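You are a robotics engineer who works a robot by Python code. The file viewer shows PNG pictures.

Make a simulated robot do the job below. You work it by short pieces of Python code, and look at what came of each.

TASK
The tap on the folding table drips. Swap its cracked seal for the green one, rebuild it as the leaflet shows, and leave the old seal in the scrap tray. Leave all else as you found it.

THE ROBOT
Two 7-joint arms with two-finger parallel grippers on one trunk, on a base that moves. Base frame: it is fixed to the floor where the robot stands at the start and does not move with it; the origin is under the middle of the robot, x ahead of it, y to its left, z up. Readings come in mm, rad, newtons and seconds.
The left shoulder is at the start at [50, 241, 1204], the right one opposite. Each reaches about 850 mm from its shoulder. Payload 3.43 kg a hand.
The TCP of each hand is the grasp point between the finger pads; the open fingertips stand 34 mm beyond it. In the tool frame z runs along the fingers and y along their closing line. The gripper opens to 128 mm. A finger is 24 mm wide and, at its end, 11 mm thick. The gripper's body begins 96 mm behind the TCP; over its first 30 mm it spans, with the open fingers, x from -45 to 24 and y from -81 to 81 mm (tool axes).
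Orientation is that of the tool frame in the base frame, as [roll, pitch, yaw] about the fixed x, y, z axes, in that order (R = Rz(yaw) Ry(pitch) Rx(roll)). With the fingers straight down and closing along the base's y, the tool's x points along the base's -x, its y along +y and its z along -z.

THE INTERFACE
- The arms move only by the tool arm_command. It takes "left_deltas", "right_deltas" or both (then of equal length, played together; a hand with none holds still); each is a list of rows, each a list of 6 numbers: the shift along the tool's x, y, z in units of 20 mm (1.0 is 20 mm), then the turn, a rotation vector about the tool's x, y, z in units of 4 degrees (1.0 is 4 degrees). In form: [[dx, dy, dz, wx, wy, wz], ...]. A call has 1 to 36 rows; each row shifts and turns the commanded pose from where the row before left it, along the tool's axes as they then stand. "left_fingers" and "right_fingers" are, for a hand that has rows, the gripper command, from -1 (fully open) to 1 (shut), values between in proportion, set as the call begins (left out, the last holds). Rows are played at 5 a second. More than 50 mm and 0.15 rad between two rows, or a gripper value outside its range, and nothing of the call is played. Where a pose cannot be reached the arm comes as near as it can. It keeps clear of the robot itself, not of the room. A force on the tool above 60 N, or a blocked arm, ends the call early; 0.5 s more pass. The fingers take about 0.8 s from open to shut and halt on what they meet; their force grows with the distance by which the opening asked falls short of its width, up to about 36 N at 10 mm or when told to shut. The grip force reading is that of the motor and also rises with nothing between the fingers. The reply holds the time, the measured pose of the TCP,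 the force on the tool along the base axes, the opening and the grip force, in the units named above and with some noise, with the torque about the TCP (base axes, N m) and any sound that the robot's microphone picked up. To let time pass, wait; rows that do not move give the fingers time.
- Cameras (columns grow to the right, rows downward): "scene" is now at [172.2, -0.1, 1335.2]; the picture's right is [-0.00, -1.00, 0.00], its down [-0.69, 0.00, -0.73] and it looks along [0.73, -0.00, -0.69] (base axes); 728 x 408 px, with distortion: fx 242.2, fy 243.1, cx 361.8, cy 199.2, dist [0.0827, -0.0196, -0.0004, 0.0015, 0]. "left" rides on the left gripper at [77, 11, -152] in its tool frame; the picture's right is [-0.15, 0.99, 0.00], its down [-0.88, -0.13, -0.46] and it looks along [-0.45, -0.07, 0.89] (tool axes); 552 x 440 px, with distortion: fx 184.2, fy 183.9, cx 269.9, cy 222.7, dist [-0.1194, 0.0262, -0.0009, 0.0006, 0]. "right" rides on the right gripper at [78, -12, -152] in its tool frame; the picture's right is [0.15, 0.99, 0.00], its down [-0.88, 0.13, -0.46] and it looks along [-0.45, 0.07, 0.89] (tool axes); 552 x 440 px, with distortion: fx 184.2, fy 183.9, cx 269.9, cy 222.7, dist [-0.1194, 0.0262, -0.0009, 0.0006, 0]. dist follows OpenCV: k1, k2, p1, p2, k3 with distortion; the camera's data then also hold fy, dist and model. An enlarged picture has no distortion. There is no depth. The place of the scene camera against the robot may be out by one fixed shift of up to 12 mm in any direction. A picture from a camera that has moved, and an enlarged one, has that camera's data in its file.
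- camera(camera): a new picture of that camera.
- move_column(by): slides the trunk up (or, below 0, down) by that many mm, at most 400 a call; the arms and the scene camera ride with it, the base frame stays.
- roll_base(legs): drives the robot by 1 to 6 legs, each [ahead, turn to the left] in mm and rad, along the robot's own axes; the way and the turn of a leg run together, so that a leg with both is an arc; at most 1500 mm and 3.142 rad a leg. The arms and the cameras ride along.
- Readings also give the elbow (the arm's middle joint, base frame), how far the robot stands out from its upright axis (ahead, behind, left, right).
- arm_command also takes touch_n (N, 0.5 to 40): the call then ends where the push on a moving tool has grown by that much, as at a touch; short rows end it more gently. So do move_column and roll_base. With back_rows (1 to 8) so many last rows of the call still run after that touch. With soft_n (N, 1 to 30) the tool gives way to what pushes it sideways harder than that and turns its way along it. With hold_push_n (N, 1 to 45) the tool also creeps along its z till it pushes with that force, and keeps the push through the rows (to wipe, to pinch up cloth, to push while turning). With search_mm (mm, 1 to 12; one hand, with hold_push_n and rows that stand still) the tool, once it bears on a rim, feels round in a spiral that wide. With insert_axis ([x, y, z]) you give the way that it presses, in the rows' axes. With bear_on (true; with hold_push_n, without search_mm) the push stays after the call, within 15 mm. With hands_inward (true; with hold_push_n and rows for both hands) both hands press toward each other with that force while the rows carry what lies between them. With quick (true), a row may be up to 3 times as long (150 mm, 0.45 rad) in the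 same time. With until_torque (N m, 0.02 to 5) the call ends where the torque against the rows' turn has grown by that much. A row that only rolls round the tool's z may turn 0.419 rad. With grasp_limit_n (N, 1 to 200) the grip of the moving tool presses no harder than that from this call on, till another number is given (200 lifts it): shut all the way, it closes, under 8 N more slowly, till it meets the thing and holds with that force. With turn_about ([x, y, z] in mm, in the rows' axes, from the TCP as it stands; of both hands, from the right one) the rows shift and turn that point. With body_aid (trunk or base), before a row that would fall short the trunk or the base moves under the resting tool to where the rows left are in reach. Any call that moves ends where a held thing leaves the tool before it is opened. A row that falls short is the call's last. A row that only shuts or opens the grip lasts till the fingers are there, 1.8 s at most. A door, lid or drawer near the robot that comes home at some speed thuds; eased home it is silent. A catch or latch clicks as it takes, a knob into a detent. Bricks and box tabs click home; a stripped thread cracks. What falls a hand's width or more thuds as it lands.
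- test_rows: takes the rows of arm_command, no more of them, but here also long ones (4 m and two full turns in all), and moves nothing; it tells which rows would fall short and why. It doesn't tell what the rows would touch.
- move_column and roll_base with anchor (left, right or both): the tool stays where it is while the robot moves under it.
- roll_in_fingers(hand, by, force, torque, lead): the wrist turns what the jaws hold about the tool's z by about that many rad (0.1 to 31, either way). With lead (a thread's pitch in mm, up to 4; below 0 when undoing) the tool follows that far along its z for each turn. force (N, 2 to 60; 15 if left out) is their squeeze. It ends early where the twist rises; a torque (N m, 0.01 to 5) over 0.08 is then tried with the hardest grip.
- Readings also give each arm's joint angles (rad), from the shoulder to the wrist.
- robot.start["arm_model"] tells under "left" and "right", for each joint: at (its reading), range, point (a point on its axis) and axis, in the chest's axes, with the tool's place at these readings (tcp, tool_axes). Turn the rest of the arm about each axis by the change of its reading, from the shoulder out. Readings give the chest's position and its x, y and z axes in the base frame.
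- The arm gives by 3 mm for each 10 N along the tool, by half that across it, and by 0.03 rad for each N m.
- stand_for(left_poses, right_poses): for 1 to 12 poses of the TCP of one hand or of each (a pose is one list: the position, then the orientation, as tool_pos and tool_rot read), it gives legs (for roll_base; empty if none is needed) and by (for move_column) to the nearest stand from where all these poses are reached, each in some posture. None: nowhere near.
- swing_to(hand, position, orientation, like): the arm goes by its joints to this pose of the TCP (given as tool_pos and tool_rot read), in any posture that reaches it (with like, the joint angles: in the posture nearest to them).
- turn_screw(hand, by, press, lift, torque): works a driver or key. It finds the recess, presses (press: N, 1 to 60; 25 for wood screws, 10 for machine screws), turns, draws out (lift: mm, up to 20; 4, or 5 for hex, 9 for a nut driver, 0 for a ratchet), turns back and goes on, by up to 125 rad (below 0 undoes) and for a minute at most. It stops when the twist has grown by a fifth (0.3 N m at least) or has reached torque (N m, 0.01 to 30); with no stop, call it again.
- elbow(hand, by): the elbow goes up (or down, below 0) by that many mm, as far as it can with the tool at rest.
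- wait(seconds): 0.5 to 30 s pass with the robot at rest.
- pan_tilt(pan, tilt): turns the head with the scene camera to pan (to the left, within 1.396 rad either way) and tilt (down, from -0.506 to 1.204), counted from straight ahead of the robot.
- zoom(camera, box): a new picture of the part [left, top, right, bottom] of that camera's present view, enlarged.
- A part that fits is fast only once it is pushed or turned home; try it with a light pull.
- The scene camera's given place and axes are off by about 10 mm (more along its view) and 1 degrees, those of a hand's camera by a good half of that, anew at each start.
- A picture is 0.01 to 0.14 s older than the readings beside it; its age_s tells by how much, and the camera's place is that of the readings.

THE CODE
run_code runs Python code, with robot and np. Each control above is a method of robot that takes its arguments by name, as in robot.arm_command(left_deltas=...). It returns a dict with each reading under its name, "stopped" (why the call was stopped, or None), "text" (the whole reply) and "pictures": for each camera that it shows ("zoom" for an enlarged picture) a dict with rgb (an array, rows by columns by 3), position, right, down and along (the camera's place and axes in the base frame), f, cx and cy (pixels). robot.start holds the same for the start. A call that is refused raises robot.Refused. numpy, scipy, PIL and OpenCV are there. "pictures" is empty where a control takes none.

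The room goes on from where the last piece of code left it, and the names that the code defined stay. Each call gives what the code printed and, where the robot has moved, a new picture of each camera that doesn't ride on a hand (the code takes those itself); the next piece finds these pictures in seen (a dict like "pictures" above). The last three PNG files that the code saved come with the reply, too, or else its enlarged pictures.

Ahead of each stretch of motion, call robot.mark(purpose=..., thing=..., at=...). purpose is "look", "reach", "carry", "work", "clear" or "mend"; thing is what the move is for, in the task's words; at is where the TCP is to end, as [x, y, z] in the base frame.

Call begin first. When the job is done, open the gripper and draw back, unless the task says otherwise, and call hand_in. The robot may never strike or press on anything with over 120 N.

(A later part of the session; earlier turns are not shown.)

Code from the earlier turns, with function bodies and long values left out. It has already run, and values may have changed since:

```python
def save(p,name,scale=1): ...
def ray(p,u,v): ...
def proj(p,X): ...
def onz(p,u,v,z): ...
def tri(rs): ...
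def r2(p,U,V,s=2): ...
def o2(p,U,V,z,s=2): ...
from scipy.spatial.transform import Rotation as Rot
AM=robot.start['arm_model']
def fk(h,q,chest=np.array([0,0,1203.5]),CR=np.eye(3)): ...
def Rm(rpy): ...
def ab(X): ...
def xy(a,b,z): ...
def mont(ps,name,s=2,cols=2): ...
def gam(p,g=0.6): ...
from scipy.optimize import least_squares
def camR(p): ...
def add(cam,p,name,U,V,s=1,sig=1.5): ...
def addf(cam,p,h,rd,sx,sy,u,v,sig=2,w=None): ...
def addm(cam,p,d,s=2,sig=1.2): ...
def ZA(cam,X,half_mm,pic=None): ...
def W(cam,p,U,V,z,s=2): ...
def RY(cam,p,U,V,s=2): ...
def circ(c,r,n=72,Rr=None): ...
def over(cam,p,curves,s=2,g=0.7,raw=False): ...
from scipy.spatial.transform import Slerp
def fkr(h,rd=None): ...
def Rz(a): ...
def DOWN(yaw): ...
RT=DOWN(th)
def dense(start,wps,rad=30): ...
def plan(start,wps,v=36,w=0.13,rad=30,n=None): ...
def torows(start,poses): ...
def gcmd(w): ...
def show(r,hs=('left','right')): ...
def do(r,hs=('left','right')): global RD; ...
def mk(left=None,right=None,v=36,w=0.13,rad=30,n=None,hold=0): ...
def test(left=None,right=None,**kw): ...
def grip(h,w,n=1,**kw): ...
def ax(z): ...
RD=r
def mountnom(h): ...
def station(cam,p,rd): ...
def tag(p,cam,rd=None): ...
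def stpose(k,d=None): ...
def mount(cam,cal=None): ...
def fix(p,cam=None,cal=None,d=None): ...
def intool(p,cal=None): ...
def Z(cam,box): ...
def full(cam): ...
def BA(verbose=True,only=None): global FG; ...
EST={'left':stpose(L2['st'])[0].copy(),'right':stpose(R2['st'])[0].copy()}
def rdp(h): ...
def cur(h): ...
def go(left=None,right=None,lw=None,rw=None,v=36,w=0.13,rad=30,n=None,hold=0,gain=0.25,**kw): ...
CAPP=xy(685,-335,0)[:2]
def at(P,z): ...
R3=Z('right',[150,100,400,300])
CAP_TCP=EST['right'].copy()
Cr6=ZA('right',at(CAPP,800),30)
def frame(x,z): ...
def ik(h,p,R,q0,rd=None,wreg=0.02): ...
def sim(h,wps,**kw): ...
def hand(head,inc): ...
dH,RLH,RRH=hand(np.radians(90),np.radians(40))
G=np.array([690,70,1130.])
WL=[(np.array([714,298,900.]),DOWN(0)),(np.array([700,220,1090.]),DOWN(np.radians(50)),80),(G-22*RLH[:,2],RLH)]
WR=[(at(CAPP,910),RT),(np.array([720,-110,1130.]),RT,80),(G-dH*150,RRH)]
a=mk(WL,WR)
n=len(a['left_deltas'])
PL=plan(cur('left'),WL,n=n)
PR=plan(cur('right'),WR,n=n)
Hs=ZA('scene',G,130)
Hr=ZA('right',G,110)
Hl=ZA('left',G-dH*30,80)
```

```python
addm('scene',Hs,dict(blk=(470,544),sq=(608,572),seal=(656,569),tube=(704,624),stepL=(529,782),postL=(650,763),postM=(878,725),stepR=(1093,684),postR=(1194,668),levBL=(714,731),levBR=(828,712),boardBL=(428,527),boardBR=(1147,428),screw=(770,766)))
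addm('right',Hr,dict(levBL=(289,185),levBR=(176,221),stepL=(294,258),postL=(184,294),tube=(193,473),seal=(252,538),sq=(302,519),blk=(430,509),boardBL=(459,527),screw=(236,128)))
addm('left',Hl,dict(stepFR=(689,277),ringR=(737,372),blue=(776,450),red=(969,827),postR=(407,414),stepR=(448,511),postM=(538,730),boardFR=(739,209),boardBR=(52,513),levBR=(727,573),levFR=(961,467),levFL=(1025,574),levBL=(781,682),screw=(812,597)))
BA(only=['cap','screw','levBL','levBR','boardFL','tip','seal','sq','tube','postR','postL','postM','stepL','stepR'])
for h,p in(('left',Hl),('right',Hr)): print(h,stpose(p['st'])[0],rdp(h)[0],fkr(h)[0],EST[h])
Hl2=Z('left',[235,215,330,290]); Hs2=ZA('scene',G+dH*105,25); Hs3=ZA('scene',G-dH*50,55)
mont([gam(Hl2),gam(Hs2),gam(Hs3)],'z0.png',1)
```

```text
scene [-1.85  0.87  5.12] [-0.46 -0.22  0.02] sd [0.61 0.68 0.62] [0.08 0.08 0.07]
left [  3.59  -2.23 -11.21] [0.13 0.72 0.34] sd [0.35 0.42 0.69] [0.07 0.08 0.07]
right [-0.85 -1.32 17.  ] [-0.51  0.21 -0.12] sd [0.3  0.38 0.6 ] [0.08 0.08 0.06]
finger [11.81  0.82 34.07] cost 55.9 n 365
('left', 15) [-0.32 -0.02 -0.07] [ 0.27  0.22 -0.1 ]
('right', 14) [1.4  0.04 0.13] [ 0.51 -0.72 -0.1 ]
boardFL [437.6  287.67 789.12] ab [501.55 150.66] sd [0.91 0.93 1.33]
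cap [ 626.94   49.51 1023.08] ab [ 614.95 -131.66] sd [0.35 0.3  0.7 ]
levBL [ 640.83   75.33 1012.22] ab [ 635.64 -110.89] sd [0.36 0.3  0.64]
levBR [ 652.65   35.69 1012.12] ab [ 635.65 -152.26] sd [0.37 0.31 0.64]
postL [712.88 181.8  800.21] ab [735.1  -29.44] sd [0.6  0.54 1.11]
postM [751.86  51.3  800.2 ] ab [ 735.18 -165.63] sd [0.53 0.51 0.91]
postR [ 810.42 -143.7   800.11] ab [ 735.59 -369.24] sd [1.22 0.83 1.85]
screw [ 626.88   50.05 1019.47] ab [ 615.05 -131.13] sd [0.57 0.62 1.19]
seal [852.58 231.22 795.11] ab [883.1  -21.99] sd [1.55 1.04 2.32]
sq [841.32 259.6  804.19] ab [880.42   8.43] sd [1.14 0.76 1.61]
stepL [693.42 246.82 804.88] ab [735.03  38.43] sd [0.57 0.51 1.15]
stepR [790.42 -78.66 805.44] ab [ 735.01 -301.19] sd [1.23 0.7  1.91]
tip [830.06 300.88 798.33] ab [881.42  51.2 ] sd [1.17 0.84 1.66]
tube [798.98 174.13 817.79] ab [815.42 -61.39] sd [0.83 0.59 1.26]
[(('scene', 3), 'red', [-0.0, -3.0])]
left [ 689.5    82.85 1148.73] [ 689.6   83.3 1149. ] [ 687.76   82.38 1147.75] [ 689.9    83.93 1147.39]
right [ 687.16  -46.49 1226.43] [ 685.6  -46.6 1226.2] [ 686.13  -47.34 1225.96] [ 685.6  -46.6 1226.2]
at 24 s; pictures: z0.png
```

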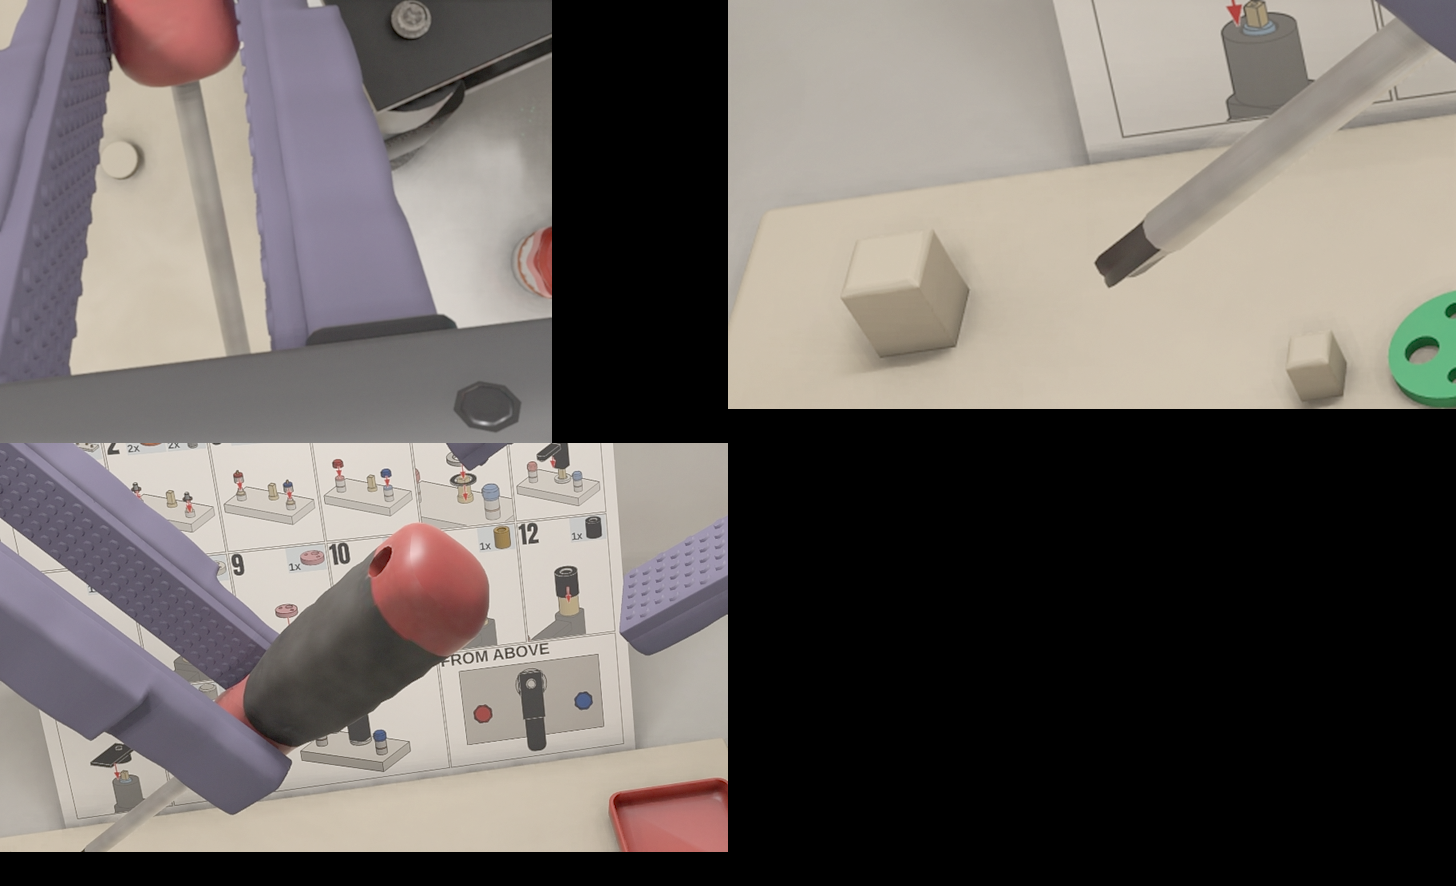

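```python
def mid(p,a,b,s=1):
    o,d1=RY(None,p,*a,s=s); o,d2=RY(None,p,*b,s=s); d=d1+d2; return o,d/np.linalg.norm(d)
def fitline(rays,c0,d0):
    e1=np.cross(d0,[1,.1,.2]); e1/=np.linalg.norm(e1); e2=np.cross(d0,e1)
    def un(x): d=d0+x[2]*e1+x[3]*e2; return c0+x[0]*e1+x[1]*e2,d/np.linalg.norm(d)
    def f(x):
        c,d=un(x); return [ (o-c)@np.cross(r,d)/np.linalg.norm(np.cross(r,d)) for o,r in rays]
    s=least_squares(f,np.zeros(4)); c,d=un(s.x)
    t=[np.linalg.lstsq(np.array([d,-r]).T,o-c,rcond=None)[0][0] for o,r in rays]
    return c,d,s.fun,np.array(t)
rays=[mid(Hl,(411,200),(603,178),2),mid(Hl,(455,365),(629,345),2),mid(Hl2,(174,92),(199,88)),mid(Hl2,(222,350),(248,346)),
      mid(Hs2,(1095-728,265),(1109-728,287)),mid(Hs2,(1142-728,222),(1165-728,253)),mid(Hs2,(1372-728,52),(1398-728,88)),
      mid(Hs3,(385,540-443),(460,650-443)),mid(Hs3,(295,620-443),(372,702-443)),
      mid(Hr,(494,570),(641,560),2),mid(Hr,(490,490),(622,487),2)]
cD,dD,e,t=fitline(rays,G,dH); print(cD,dD,e,t)
tl,Rl=stpose(Hl['st']); print('in left tool',Rl.T@(cD-tl),Rl.T@dD, 'incl',np.degrees(np.arcsin(-dD[2])))
o,r=RY(None,Hl,508,110); print('butt',np.linalg.lstsq(np.array([dD,-r]).T,o-cD,rcond=None)[0][0])
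```

```text
[ 689.41   68.69 1128.43] [-0.01  0.72 -0.69] [ 0.48 -0.01 -0.01  0.25  0.28  0.1  -1.1  -0.52  0.25 -0.18  1.1 ] [-79.36 -50.93  17.6   92.81 115.23 101.78  48.05 -76.76 -40.16 -79.98 -30.52]
in left tool [-2.17  0.13 24.66] [-1.    0.01  0.06] incl 43.565925413365726
butt -90.90204418246685
at 24 s; pictures: none, as the robot has not moved
```

```python
EST['right']=stpose(Hr['st'])[0].copy(); EST['left']=stpose(Hl['st'])[0].copy()
RRH2=frame([-1,0,0],dD)
robot.mark(purpose="reach",thing="the screwdriver",at=(cD-58*dD).tolist())
go(right=[(cD-132*dD,RRH2,8),(cD-58*dD,RRH2)],v=18)
Hr2=ZA('right',cD-30*dD,60); Hs4=ZA('scene',cD-40*dD,60); Hl3=ZA('left',cD-40*dD,70)
mont([gam(Hr2),gam(Hl3),gam(Hs4)],'z0.png',1.1)
```

```text
rows [8]
t 26.2 stopped: None | base [321.3, -59.6, 0.106] chest z 1206.8
 right: pos [ 689.5   28.  1168.1] z_ax [-0.008, 0.725, -0.689] yaw 0.38 F [0.7, 0.2, -0.4] T [-0.01, 0.02, 0.0] w 52.4 gf 0.0 elbow_ab [ 517. -602. 1249.] q [1.7, 0.63, -1.3, 2.03, -1.29, 1.02, -1.59]
  ["right joints allow a turn about the tool's z of: [6.109, -1.396]"]
   right reading-target [-0.41  1.34 -0.31] EST [ 689.81   27.   1168.33]
at 26 s; pictures: scene, z0.png
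```

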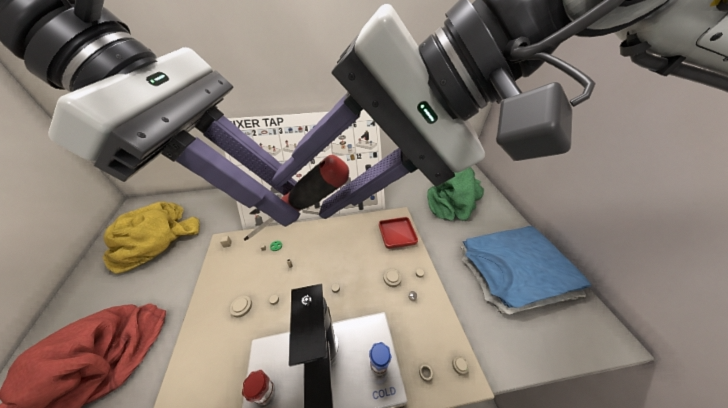

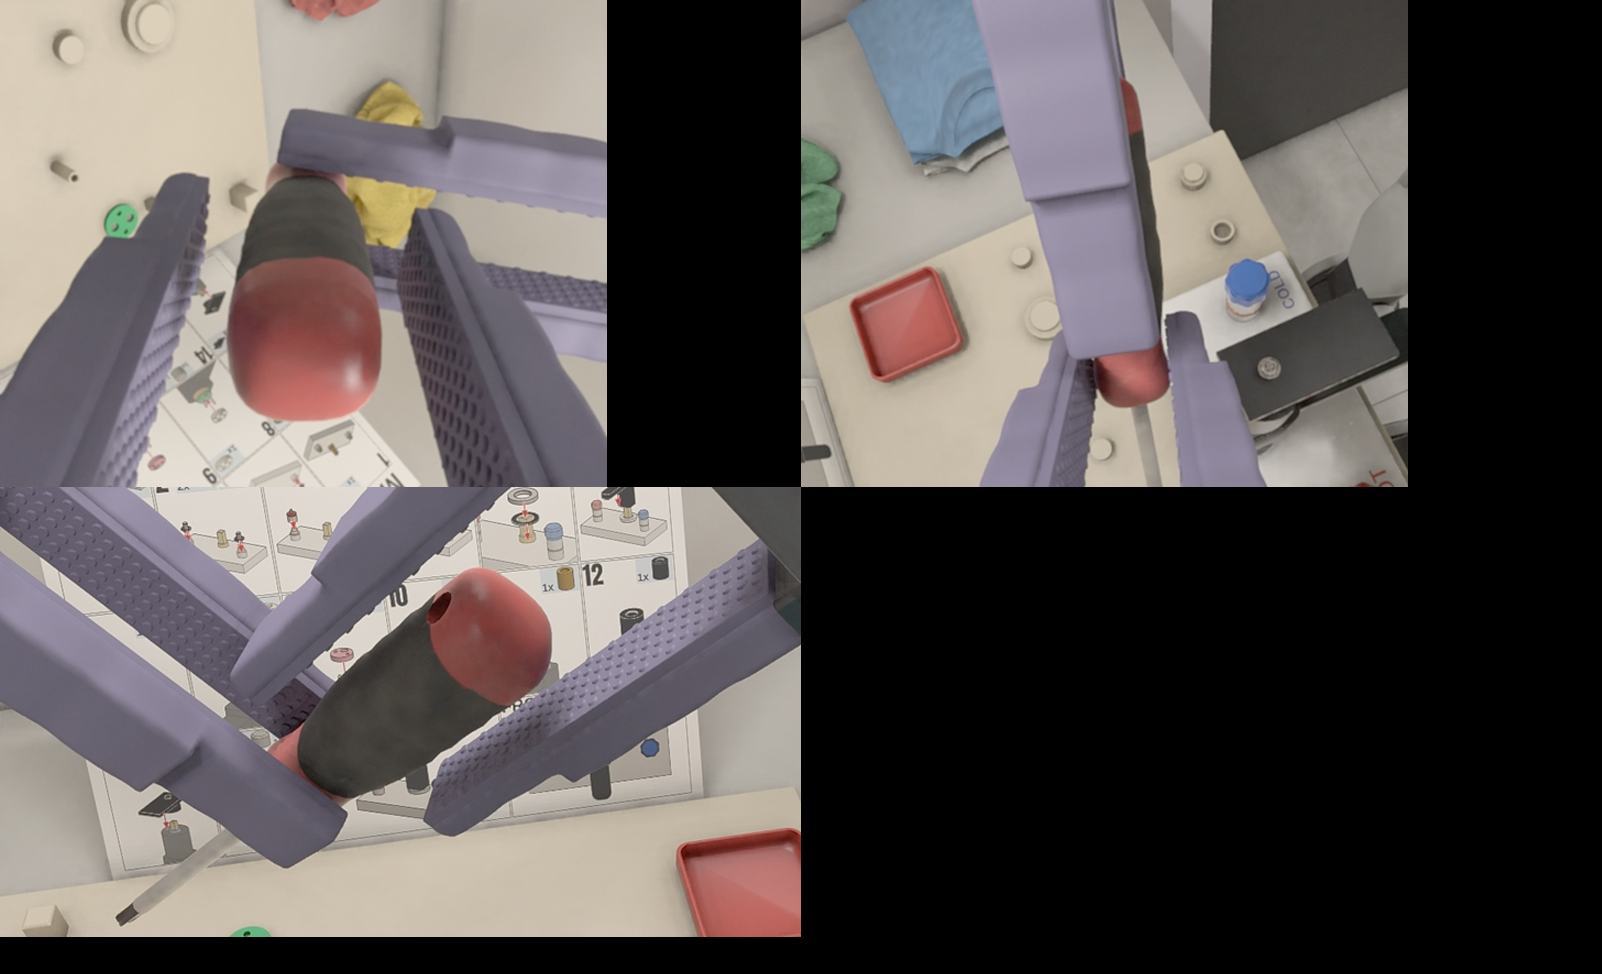

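```python
tr,Rr=EST['right'],cur('right')[1]
q=intool(Hr2)
for a,b,zt in [((229,335),(381,335),-22),((241,260),(373,262),12)]:
    d=ray(q,a[0]/1.1,a[1]/1.1)[1]+ray(q,b[0]/1.1,b[1]/1.1)[1]; o=q['position']; print('own cam, on x=0:',o+d*(0-o[0])/d[0])
# right finger's outer face seen from the left camera
for a,b,yy in [((1070-801,352),(1158-801,346),26+11),((1030-801,197),(1128-801,185),26+16)]:
    o,d=mid(Hl3,a,b,1.1); o2_=Rr.T@(o-tr); d2=Rr.T@d; print('finger centre in right tool',o2_+d2*(yy-o2_[1])/d2[1])
print('axis in right tool',Rr.T@(cD-tr),Rr.T@dD)
```

```text
own cam, on x=0: [  0.    -0.49 -17.61]
own cam, on x=0: [ 0.    0.06 17.44]
finger centre in right tool [-0.28 37.   31.37]
finger centre in right tool [ -0.23  42.   -11.34]
axis in right tool [-0.08 -0.19 57.7 ] [ 0. -0.  1.]
at 26 s; pictures: none, as the robot has not moved
```

```python
robot.mark(purpose="reach",thing="the screwdriver",at=EST['right'].tolist())
grip('right',0)
HAND_L=cur('left'); HAND_R=cur('right')
robot.mark(purpose="clear",thing="the screwdriver",at=EST['left'].tolist())
grip('left',46)
show(RD,['right'])
Hr3=ZA('right',cD-30*dD,60); Hs5=ZA('scene',G+dH*105,25); Hl4=Z('left',[235,215,330,290])
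mont([gam(Hr3),gam(Hl4),gam(Hs5)],'z0.png',1)
```

```text
t 27.2 stopped: None | base [321.3, -59.6, 0.106] chest z 1206.8
 right: pos [ 689.6   27.8 1168.1] z_ax [-0.008, 0.725, -0.689] yaw 0.38 F [0.3, -0.8, -1.3] T [-0.04, -0.02, 0.02] w 28.9 gf 36.6 elbow_ab [ 517. -602. 1249.] q [1.7, 0.63, -1.3, 2.03, -1.29, 1.02, -1.59]
  ["right joints allow a turn about the tool's z of: [6.109, -1.396]"]
t 27.8 stopped: None | base [321.3, -59.6, 0.106] chest z 1206.8
 left: pos [ 689.8   83.5 1149. ] z_ax [0.001, -0.641, -0.767] yaw 90.10 F [-0.1, -0.3, -0.4] T [-0.04, 0.01, -0.03] w 46.3 gf 0.0 elbow_ab [ 605.  296. 1262.] q [1.87, 1.0, -1.52, 1.98, 2.27, -1.22, 2.45]
  ["left joints allow a turn about the tool's z of: [5.76, -1.047]"]
t 27.8 stopped: None | base [321.3, -59.6, 0.106] chest z 1206.8
 right: pos [ 689.6   28.  1167.7] z_ax [-0.008, 0.725, -0.689] yaw 0.38 F [-0.1, 0.6, -0.1] T [-0.04, 0.0, 0.01] w 28.9 gf 36.2 elbow_ab [ 517. -602. 1249.] q [1.7, 0.63, -1.3, 2.03, -1.29, 1.02, -1.59]
  ["left joints allow a turn about the tool's z of: [5.76, -1.047]"]
at 28 s; pictures: scene, z0.png
```

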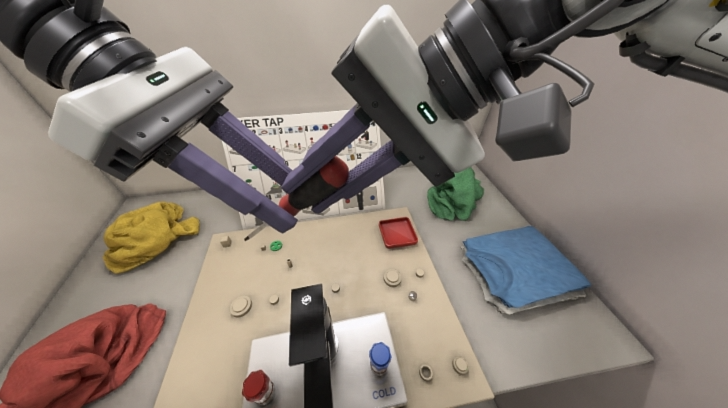

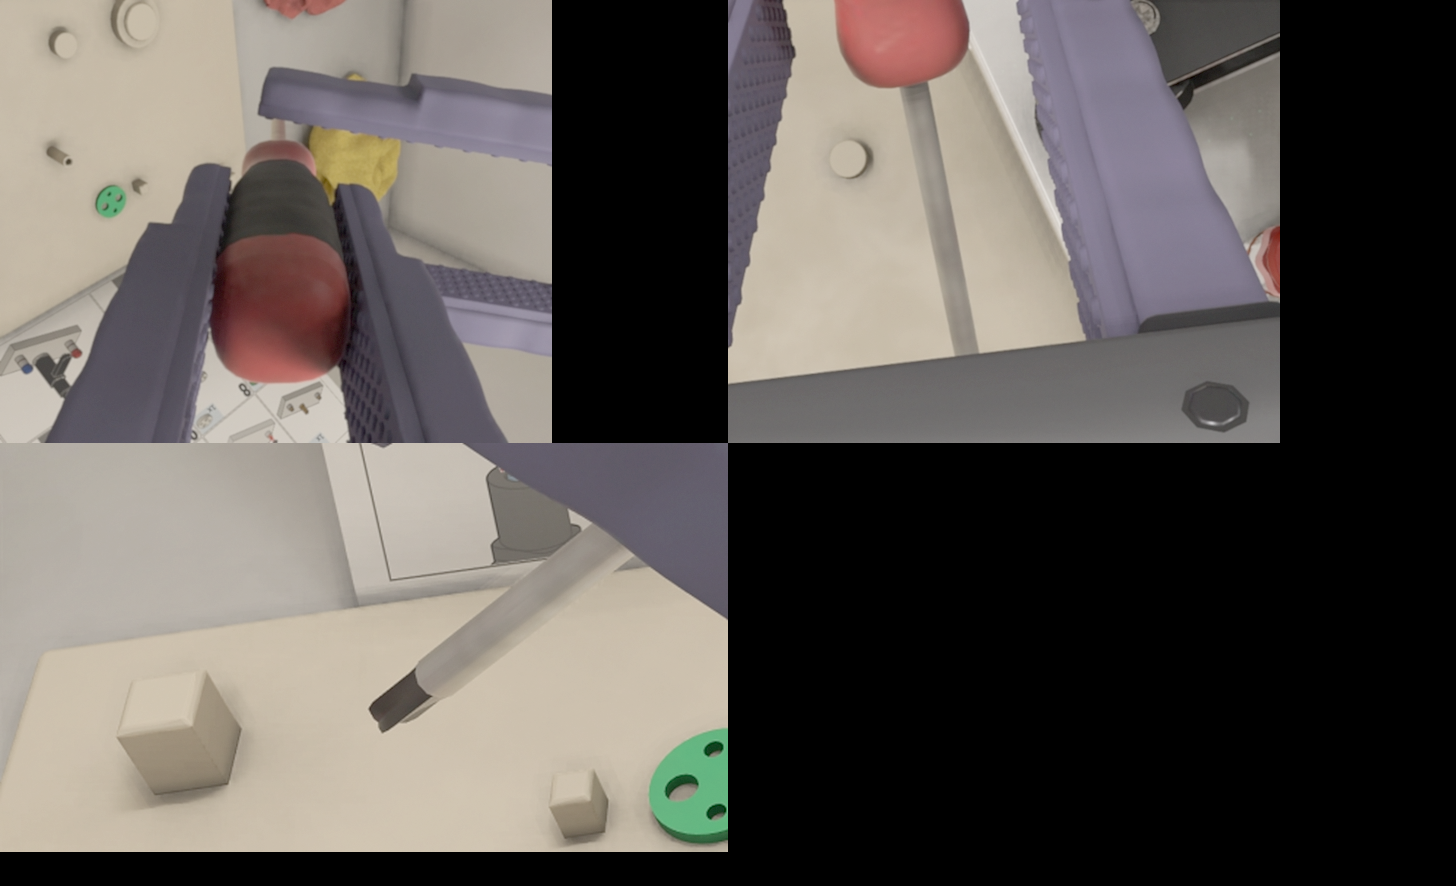

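```python
TIPL=173.0
AX=np.array([626.9,49.6]); ZSCR=1020.0
WAITL=xy(630,65,1010)
pl,Rl=cur('left')
WL=[(pl-60*Rl[:,2],Rl,25),(np.array([640,225,1110.]),DOWN(np.radians(45))@Rot.from_rotvec([0,0,0]).as_matrix(),60),(WAITL,RT)]
pr,Rr=cur('right'); R_half=Slerp([0,1],Rot.from_matrix([Rr,DOWN(0.1)]))(0.6).as_matrix()
WR=[(np.array([648,40,1218.]),R_half,30),(ax(ZSCR+14+TIPL),DOWN(0.1))]
rl=torows(cur('left'),plan(cur('left'),WL)); n=len(rl)
rr=[[0.]*6]*4+torows(cur('right'),plan(cur('right'),WR,n=n-4))
print(len(rl),len(rr)); print(robot.test_rows(left_deltas=rl,right_deltas=rr)['text']); sim('left',WL)
def play(rl,rr,tl,tr,gain=0.25,**kw):
    r=do(robot.arm_command(left_deltas=rl,right_deltas=rr,**kw))
    for h,tg in(('left',tl),('right',tr)):
        e=rdp(h)[0]-tg; EST[h]=rdp(h)[0] if r['stopped'] or np.linalg.norm(e)>4 else tg+gain*e; print('  ',h,'reading-target',e)
    return r
```

```text
16 16
every row is in reach
0 [ 1.88  1.01 -1.51  1.95  2.3  -1.26  2.44] err 0.0 elbow [ 599.  295. 1264.] wrist [ 730.   35. 1340.]
3 [ 1.95  1.03 -1.48  1.87  2.31 -1.51  2.27] err 0.0 elbow [ 591.  301. 1274.] wrist [ 738.   59. 1378.]
6 [ 1.97  1.02 -1.5   1.94  2.17 -1.67  2.04] err 0.0 elbow [ 591.  300. 1277.] wrist [ 721.   46. 1372.]
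9 [ 1.97  1.04 -1.53  2.1   2.   -1.76  1.86] err 0.0 elbow [ 587.  304. 1276.] wrist [ 685.   29. 1350.]
12 [ 1.87  1.2  -1.58  2.32  1.83 -1.69  1.52] err 0.0 elbow [ 556.  335. 1245.] wrist [ 649.   52. 1287.]
15 [ 1.79  1.3  -1.64  2.43  1.72 -1.62  1.32] err 0.0 elbow [ 535.  350. 1228.] wrist [ 630.   65. 1246.]
end [ 1.79  1.3  -1.64  2.43  1.72 -1.62  1.32] err 0.0 elbow [ 535.  350. 1228.] wrist [ 630.   65. 1246.]
at 28 s; pictures: scene
```

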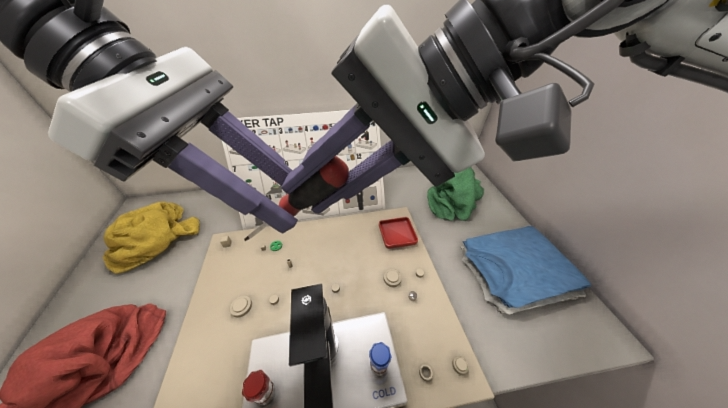

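```python
WAITL=xy(700,58,1025)
WL=[(pl-60*Rl[:,2],Rl,25),(np.array([672,225,1115.]),DOWN(np.radians(45)),60),(WAITL,RT)]
rl=torows(cur('left'),plan(cur('left'),WL)); n=len(rl)
rr=[[0.]*6]*4+torows(cur('right'),plan(cur('right'),WR,n=n-4))
rl+=[[0.]*6]*(len(rr)-len(rl))
robot.mark(purpose="carry",thing="the screwdriver",at=WR[-1][0].tolist())
play(rl,rr,WL[-1][0],WR[-1][0],left_fingers=gcmd(30))
def look3(X,hm=18,cams=('left','right','scene'),name='z0.png',g=.7,s=1):
    ps=[ZA(c,X,hm) for c in cams]; mont([gam(p,g) for p in ps],name,s); return ps
Tl,Tr,Ts=look3(ax(1026),20)
```

```text
t 31.5 stopped: None | base [321.3, -59.6, 0.106] chest z 1205.0
 left: pos [ 654.3  256.1 1022.9] z_ax [-0.002, -0.004, -1.0] yaw 16.13 F [-0.4, 0.1, 0.0] T [0.01, 0.0, 0.0] w 30.2 gf 0.0 elbow_ab [ 567.  328. 1236.] q [1.8, 1.17, -1.63, 2.16, 1.73, -1.64, 1.17]
 right: pos [ 627.4   49.2 1206.9] z_ax [-0.002, 0.0, -1.0] yaw 5.65 F [-0.1, -0.1, -0.6] T [-0.03, -0.02, -0.01] w 28.9 gf 36.1 elbow_ab [ 550. -416. 1377.] q [2.15, -0.01, -1.41, 1.47, -1.0, 1.75, -1.55]
  ["left joints allow a turn about the tool's z of: [4.189, -1.745]", "right joints allow a turn about the tool's z of: [3.84, -1.571]"]
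   left reading-target [ 0.04  0.54 -2.1 ]
   right reading-target [ 0.5 -0.4 -0.1]
at 31 s; pictures: scene, z0.png
```

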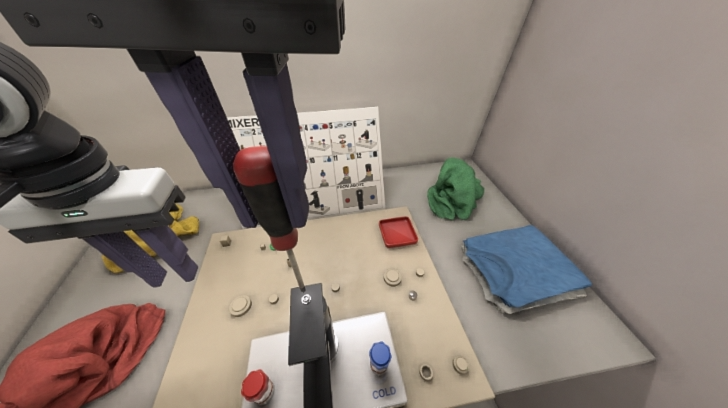

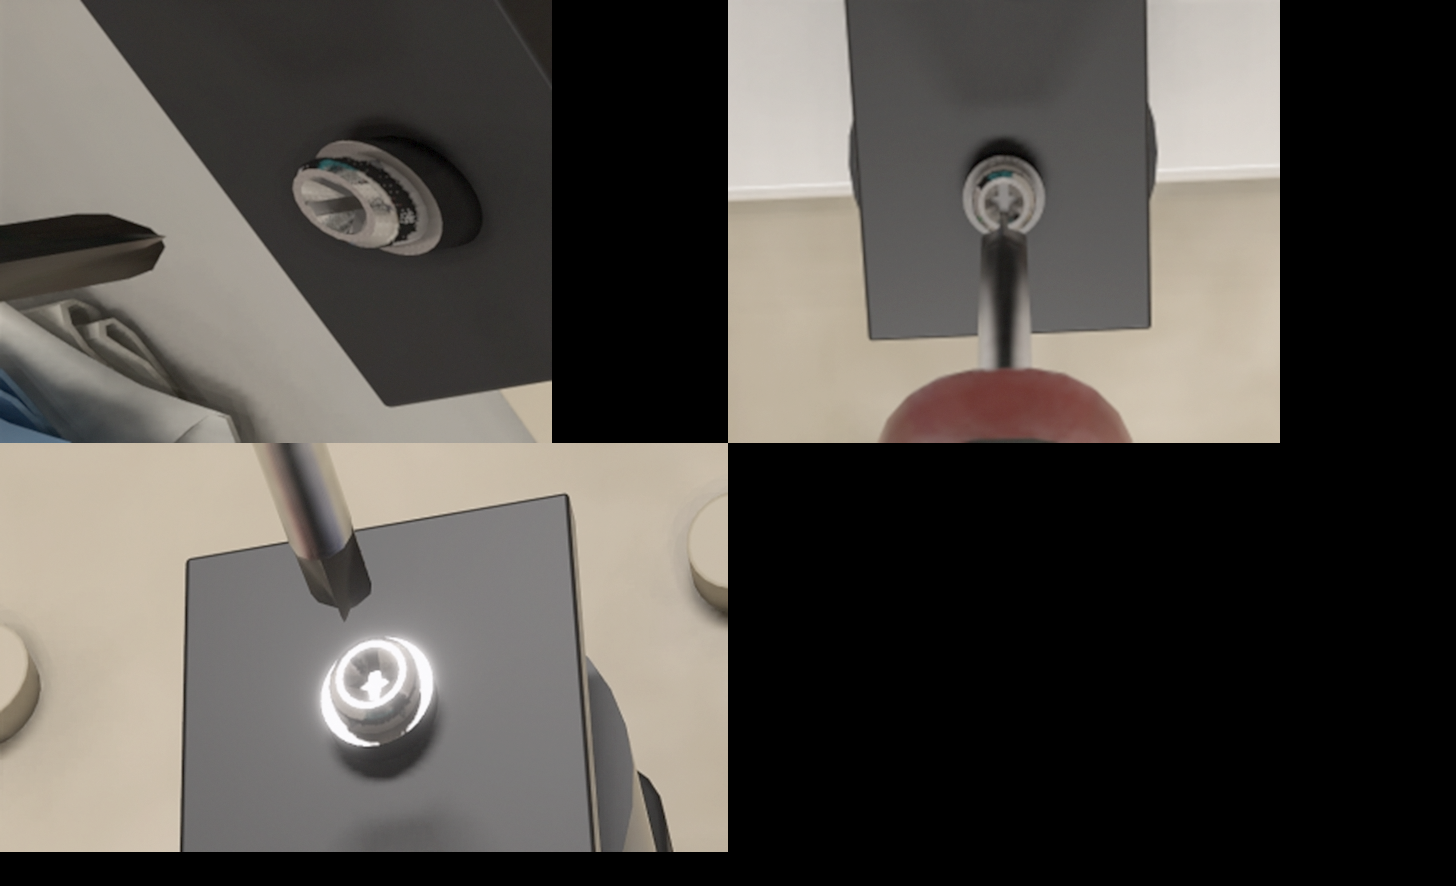

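```python
addm('left',Tl,dict(screw=(330,202),levBR=(388,406)),s=1,sig=2.5)
addm('right',Tr,dict(screw=(1002-728,201),levBR=(870-728,339),levBL=(1151-728,327)),s=1,sig=2)
addm('scene',Ts,dict(screw=(370,673-443),levBL=(187,561-443),levBR=(568,493-443)),s=1,sig=2)
BA(only=['screw','cap','levBL','levBR'])
T1,e=tri([RY(None,Tl,165,237,1),RY(None,Ts,345,622-443,1)]); H1,e2=tri([RY(None,Tl,330,202,1),RY(None,Ts,370,673-443,1)])
print('tip',T1,e,'head',H1,e2,'diff',T1-H1)
print(proj(fix(Tr),T1)-proj(fix(Tr),H1)+[1002,201])
tr,Rr=stpose(Tr['st']); print('tip in tool',Rr.T@(T1-tr))
c=H1; cv=[circ(c,3.6),circ(c-[0,0,1.5],4.7),circ(c-[0,0,4],4.7),circ(c-[0,0,4],6.2),circ([c[0],c[1],1012.2],6.2)]
mont([over('left',Tl,cv,1.4),over('scene',Ts,cv,1.4)],'z0.png',1)
```

```text
scene [-1.83  1.01  5.15] [-0.46 -0.22  0.01] sd [0.58 0.66 0.61] [0.07 0.08 0.07]
left [  3.64  -2.22 -11.26] [0.14 0.72 0.31] sd [0.34 0.41 0.66] [0.07 0.07 0.07]
right [-0.83 -1.37 17.04] [-0.52  0.21 -0.14] sd [0.3  0.37 0.59] [0.07 0.08 0.06]
finger [11.82  0.83 34.11] cost 59.5 n 381
('left', 18) [ 0.27 -0.13  0.25] [-0.21  0.02  0.21]
('right', 19) [0.41 0.07 0.07] [ 0.02 -0.27 -0.05]
('scene', 20) [ 0.03 -0.04 -0.05] [-0.02 -0.04 -0.09]
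cap [ 626.83   49.54 1022.95] ab [ 614.86 -131.61] sd [0.34 0.29 0.68]
levBL [ 640.66   75.41 1012.03] ab [ 635.5  -110.76] sd [0.33 0.28 0.63]
levBR [ 652.61   35.67 1011.96] ab [ 635.6  -152.26] sd [0.33 0.27 0.61]
screw [ 626.56   49.51 1020.45] ab [ 614.59 -131.56] sd [0.34 0.3  0.64]
[(('scene', 3), 'red', [-0.0, -3.1])]
tip [ 626.54   49.76 1034.  ] [0.7, 0.7] head [ 626.54   49.59 1020.51] [0.1, 0.1] diff [-0.    0.17 13.48]
[1003.56  223.43]
tip in tool [  1.35   0.25 172.68]
at 31 s; pictures: none, as the robot has not moved
```

```python
AX=np.array([626.6,49.55]); ZSCR=1020.5
pr,Rr=cur('right')
robot.mark(purpose="work",thing="the lever's screw",at=(pr-[0,0,16]).tolist())
go(right=[(pr+[0,-.1,-8.5],Rr)],v=6,gain=0)
DRV_POSE=cur('right')
r=do(robot.turn_screw(hand='right',by=-19,press=10,lift=4),['right'])
Tl,Tr,Ts=look3(ax(1026),20)
```

```text
rows [4]
t 32.6 stopped: None | base [321.3, -59.6, 0.106] chest z 1205.0
 right: pos [ 628.2   48.9 1198.2] z_ax [-0.0, 0.001, -1.0] yaw 5.65 F [0.7, -1.1, -0.3] T [0.01, 0.02, -0.01] w 28.9 gf 36.0 elbow_ab [ 552. -420. 1376.] q [2.14, -0.0, -1.42, 1.5, -1.0, 1.73, -1.54]
  ["right joints allow a turn about the tool's z of: [4.014, -1.571]"]
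   right reading-target [ 1.18 -0.5  -0.27] EST [ 627.02   49.4  1198.47]
t 97.1 stopped: None | base [321.3, -59.6, 0.106] chest z 1204.6
 right: pos [ 626.4   48.1 1197.8] z_ax [0.003, 0.005, -1.0] yaw 52.80 F [0.0, 0.3, -1.1] T [0.0, 0.0, -0.01] w 28.9 gf 35.8 elbow_ab [ 582. -411. 1322.] q [1.94, -0.06, -1.19, 1.52, -1.21, 1.92, -2.25]
  ['turned: -18.309']
at 97 s; pictures: scene, z0.png
```

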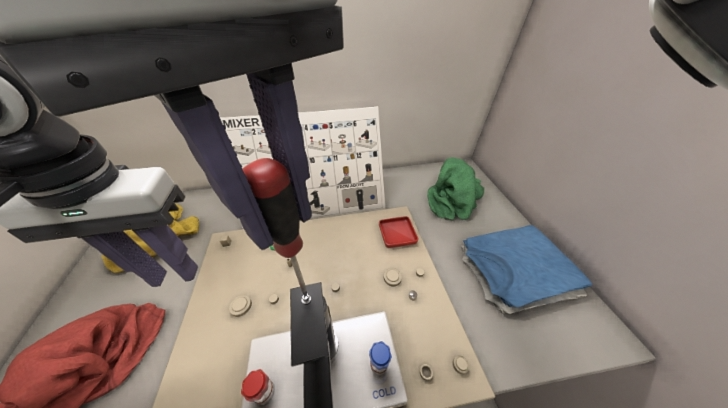

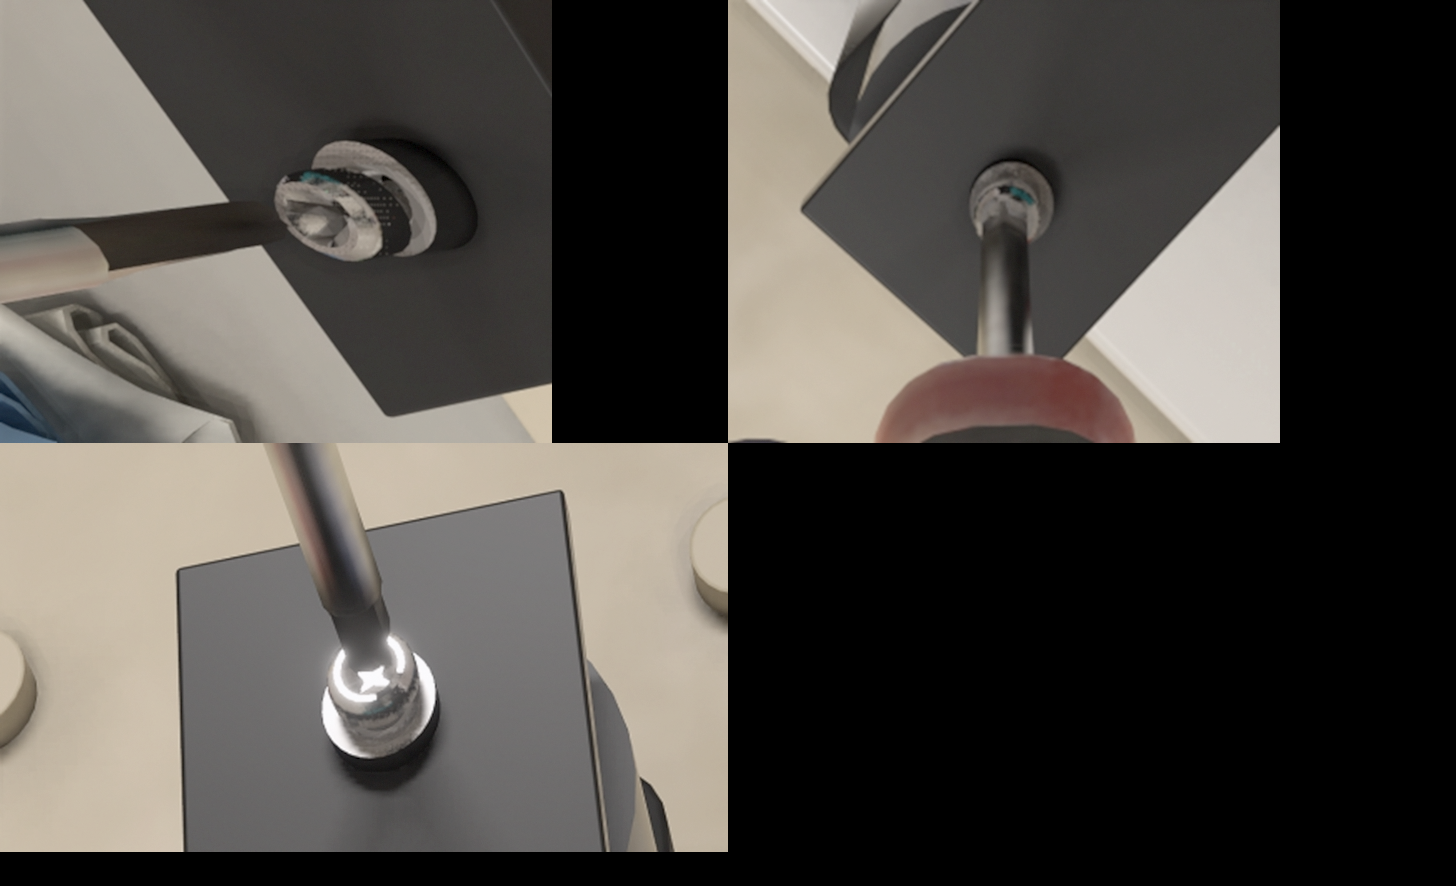

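```python
H2,e=tri([RY(None,Tl,311,213,1),RY(None,Ts,369,666-443,1)]); print('head',H2,e)
for nm_,rs in dict(BR=[RY(None,Tl,390,416,1),RY(None,Ts,563,490-443,1),RY(None,Tr,801-728,209,1)]).items(): print(nm_,tri(rs))
bl,br=W(None,Ts,177,570-443,1012,1),W(None,Ts,563,490-443,1012,1); print(bl,br,np.degrees(np.arctan2(-(bl-br)[0],(bl-br)[1])))
c=H2; cv=[circ(c,3.6),circ(c-[0,0,1.5],4.7),circ(c-[0,0,4],4.7),circ([c[0],c[1],1016.3],6.2),circ([c[0],c[1],1012.2],6.2)]
mont([over('left',Tl,cv,1.4),over('scene',Ts,cv,1.2)],'z0.png',1)
EST['right']=rdp('right')[0]
PARKR=xy(680,-360,1065)
pr,Rr=cur('right')
WR=[(pr+[0,0,30],Rr,20),(xy(640,-260,1200),DOWN(np.radians(30)),60),(PARKR,RT)]
WL=[(xy(660,-30,1085),RT,50),(at(H2,1095),RT,20),(at(H2,1072),RT)]
rr=torows(cur('right'),plan(cur('right'),WR)); n=len(rr)
rl=[[0.]*6]*4+torows(cur('left'),plan(cur('left'),WL,n=n-2)); rr+=[[0.]*6]*(len(rl)-len(rr))
print(len(rl),len(rr),robot.test_rows(left_deltas=rl,right_deltas=rr)['text']); sim('right',WR); sim('left',WL)
```

```text
head [ 626.83   49.6  1022.3 ] [0.1, 0.1]
BR (array([ 652.59,   36.75, 1012.84]), [0.2, 0.4, 0.5])
[ 639.63   76.19 1012.  ] [ 653.12   36.55 1012.  ] 18.79405437116947
14 14 every row is in reach
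0 [ 1.96 -0.06 -1.17  1.48 -1.19  1.94 -2.26] err 0.0 elbow [ 578. -409. 1329.] wrist [ 613. -134. 1446.]
3 [ 1.93  0.16 -1.18  1.61 -1.17  1.97 -2.12] err 0.0 elbow [ 569. -478. 1321.] wrist [ 630. -211. 1447.]
6 [ 1.82  0.41 -1.24  1.76 -1.25  1.93 -2.04] err 0.0 elbow [ 550. -550. 1282.] wrist [ 652. -291. 1394.]
9 [ 1.68  0.59 -1.33  1.84 -1.4   1.83 -2.07] err 0.0 elbow [ 527. -595. 1238.] wrist [ 674. -346. 1320.]
end [ 1.64  0.62 -1.35  1.85 -1.44  1.81 -2.08] err 0.0 elbow [ 521. -604. 1228.] wrist [ 680. -360. 1301.]
0 [ 1.81  1.14 -1.62  2.17  1.75 -1.65  1.21] err 0.0 elbow [ 574.  322. 1239.] wrist [ 696.   49. 1267.]
3 [ 1.91  0.88 -1.55  2.18  1.91 -1.68  1.51] err 0.0 elbow [ 622.  264. 1277.] wrist [ 659.  -31. 1315.]
6 [ 1.96  0.54 -1.52  2.11  1.98 -1.61  1.77] err 0.0 elbow [ 660.  173. 1309.] wrist [ 618. -124. 1329.]
end [ 1.92  0.51 -1.55  2.13  1.93 -1.57  1.8 ] err 0.0 elbow [ 665.  165. 1302.] wrist [ 615. -132. 1308.]
at 97 s; pictures: scene, z0.png
```

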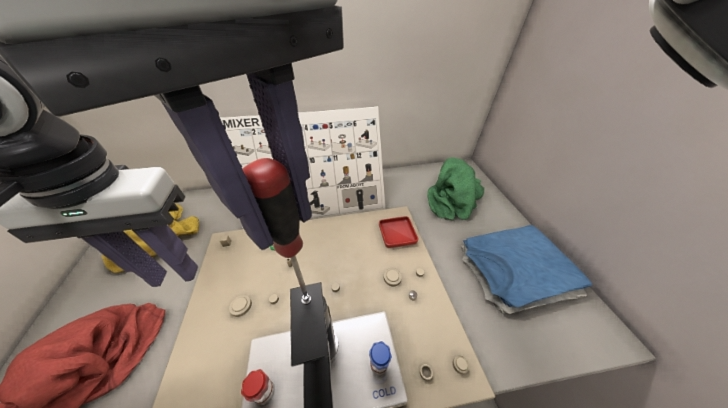

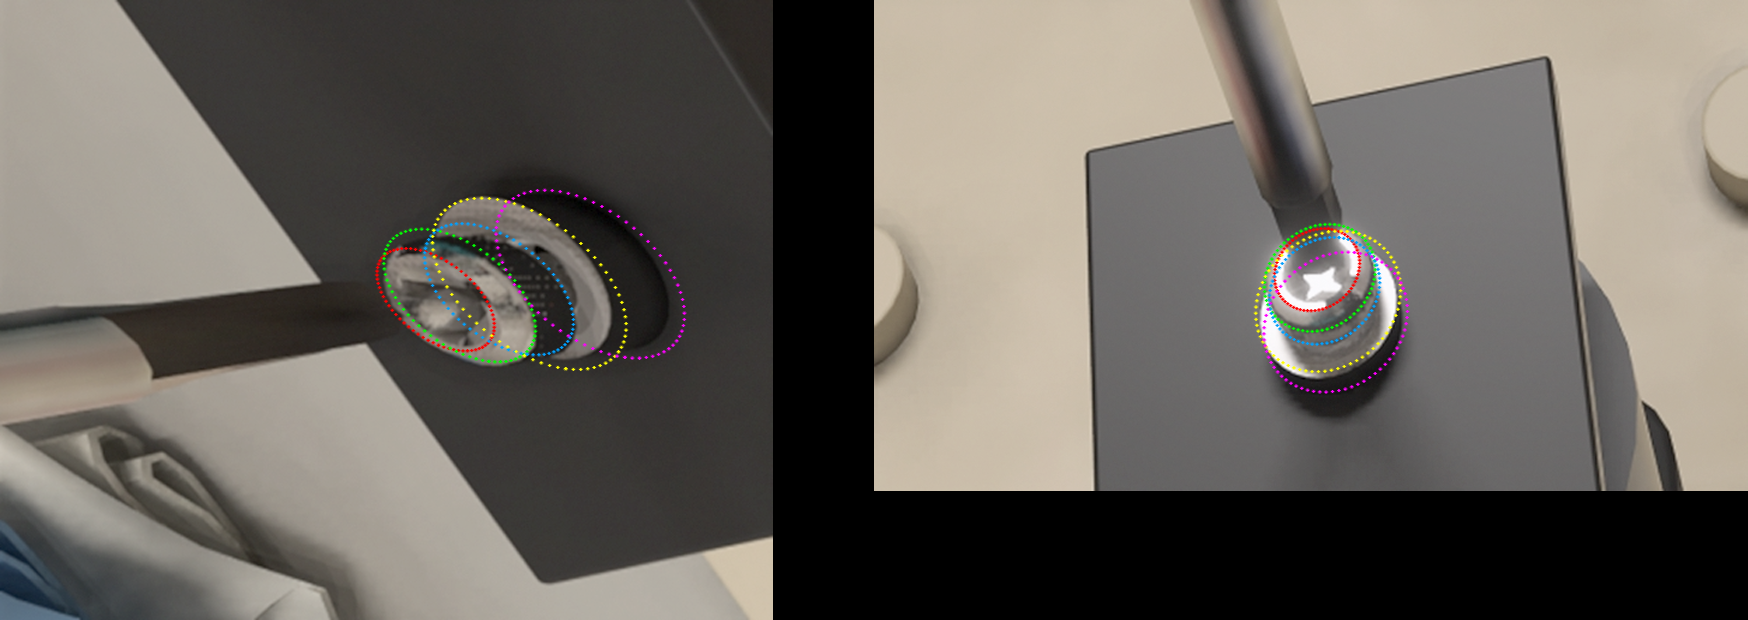

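```python
robot.mark(purpose="reach",thing="the lever's screw",at=at(H2,1051.5).tolist())
play(rl,rr,WL[-1][0],WR[-1][0],left_fingers=gcmd(20))
Tl,Tr,Ts=look3(ax(1026),24)
```

```text
t 100.3 stopped: None | base [321.3, -59.6, 0.106] chest z 1205.3
 left: pos [ 626.1   50.9 1072.6] z_ax [0.004, 0.001, -1.0] yaw 16.82 F [-0.7, -0.2, 0.0] T [0.0, -0.02, -0.01] w 20.2 gf 0.1 elbow_ab [ 665.  168. 1300.] q [1.91, 0.52, -1.54, 2.14, 1.92, -1.58, 1.81]
 right: pos [ 755.6 -151.1 1063.2] z_ax [-0.001, -0.005, -1.0] yaw 16.48 F [-0.4, 0.2, -0.9] T [-0.02, -0.04, -0.03] w 28.9 gf 36.4 elbow_ab [ 509. -605. 1280.] q [1.88, 0.64, -1.66, 1.84, -1.3, 1.61, -2.12]
  ["left joints allow a turn about the tool's z of: [4.887, -1.92]", "right joints allow a turn about the tool's z of: [5.585, -0.873]"]
   left reading-target [-0.73  1.3   0.6 ]
   right reading-target [ 1.09 -0.37 -1.8 ]
at 100 s; pictures: scene, z0.png
```

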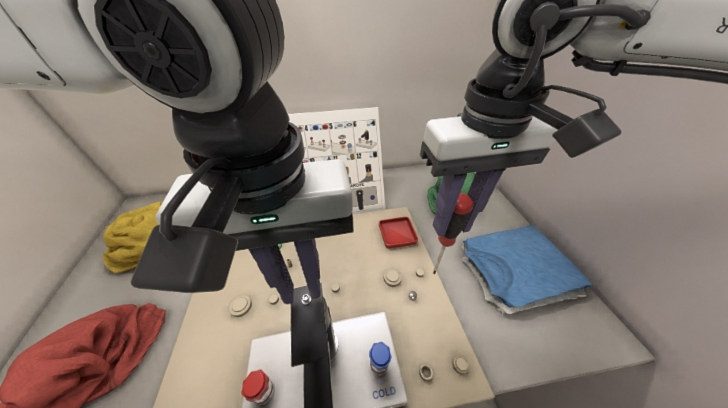

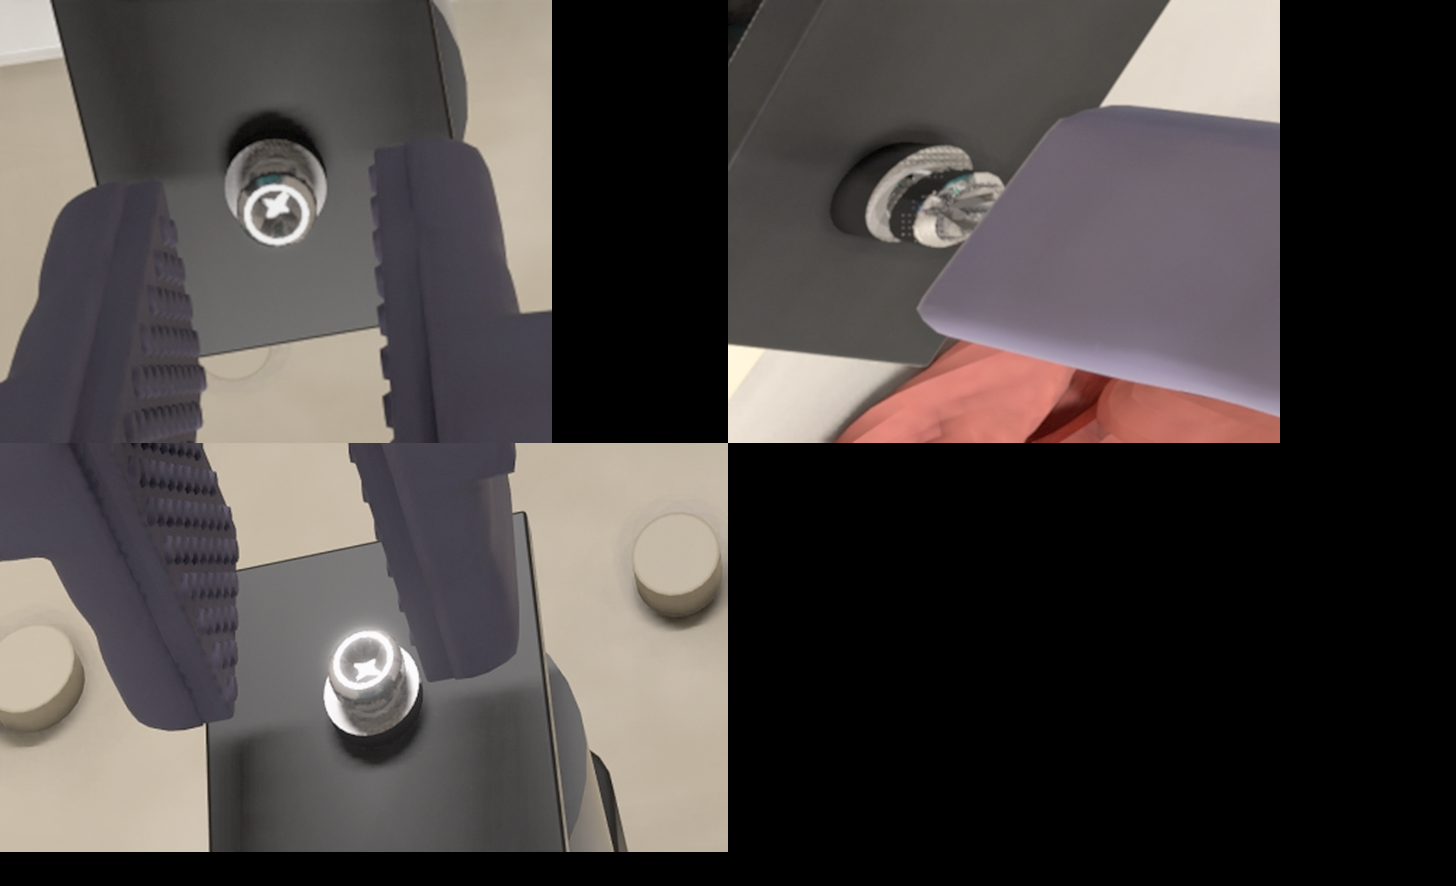

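```python
L4=Z('left',[165,95,375,263]); save(gam(L4,.9),'z0.png',2)
R4=Z('right',[330,130,500,266]); save(gam(R4,.9),'z1.png',2)
```

```text
at 100 s; pictures: z0.png, z1.png
```

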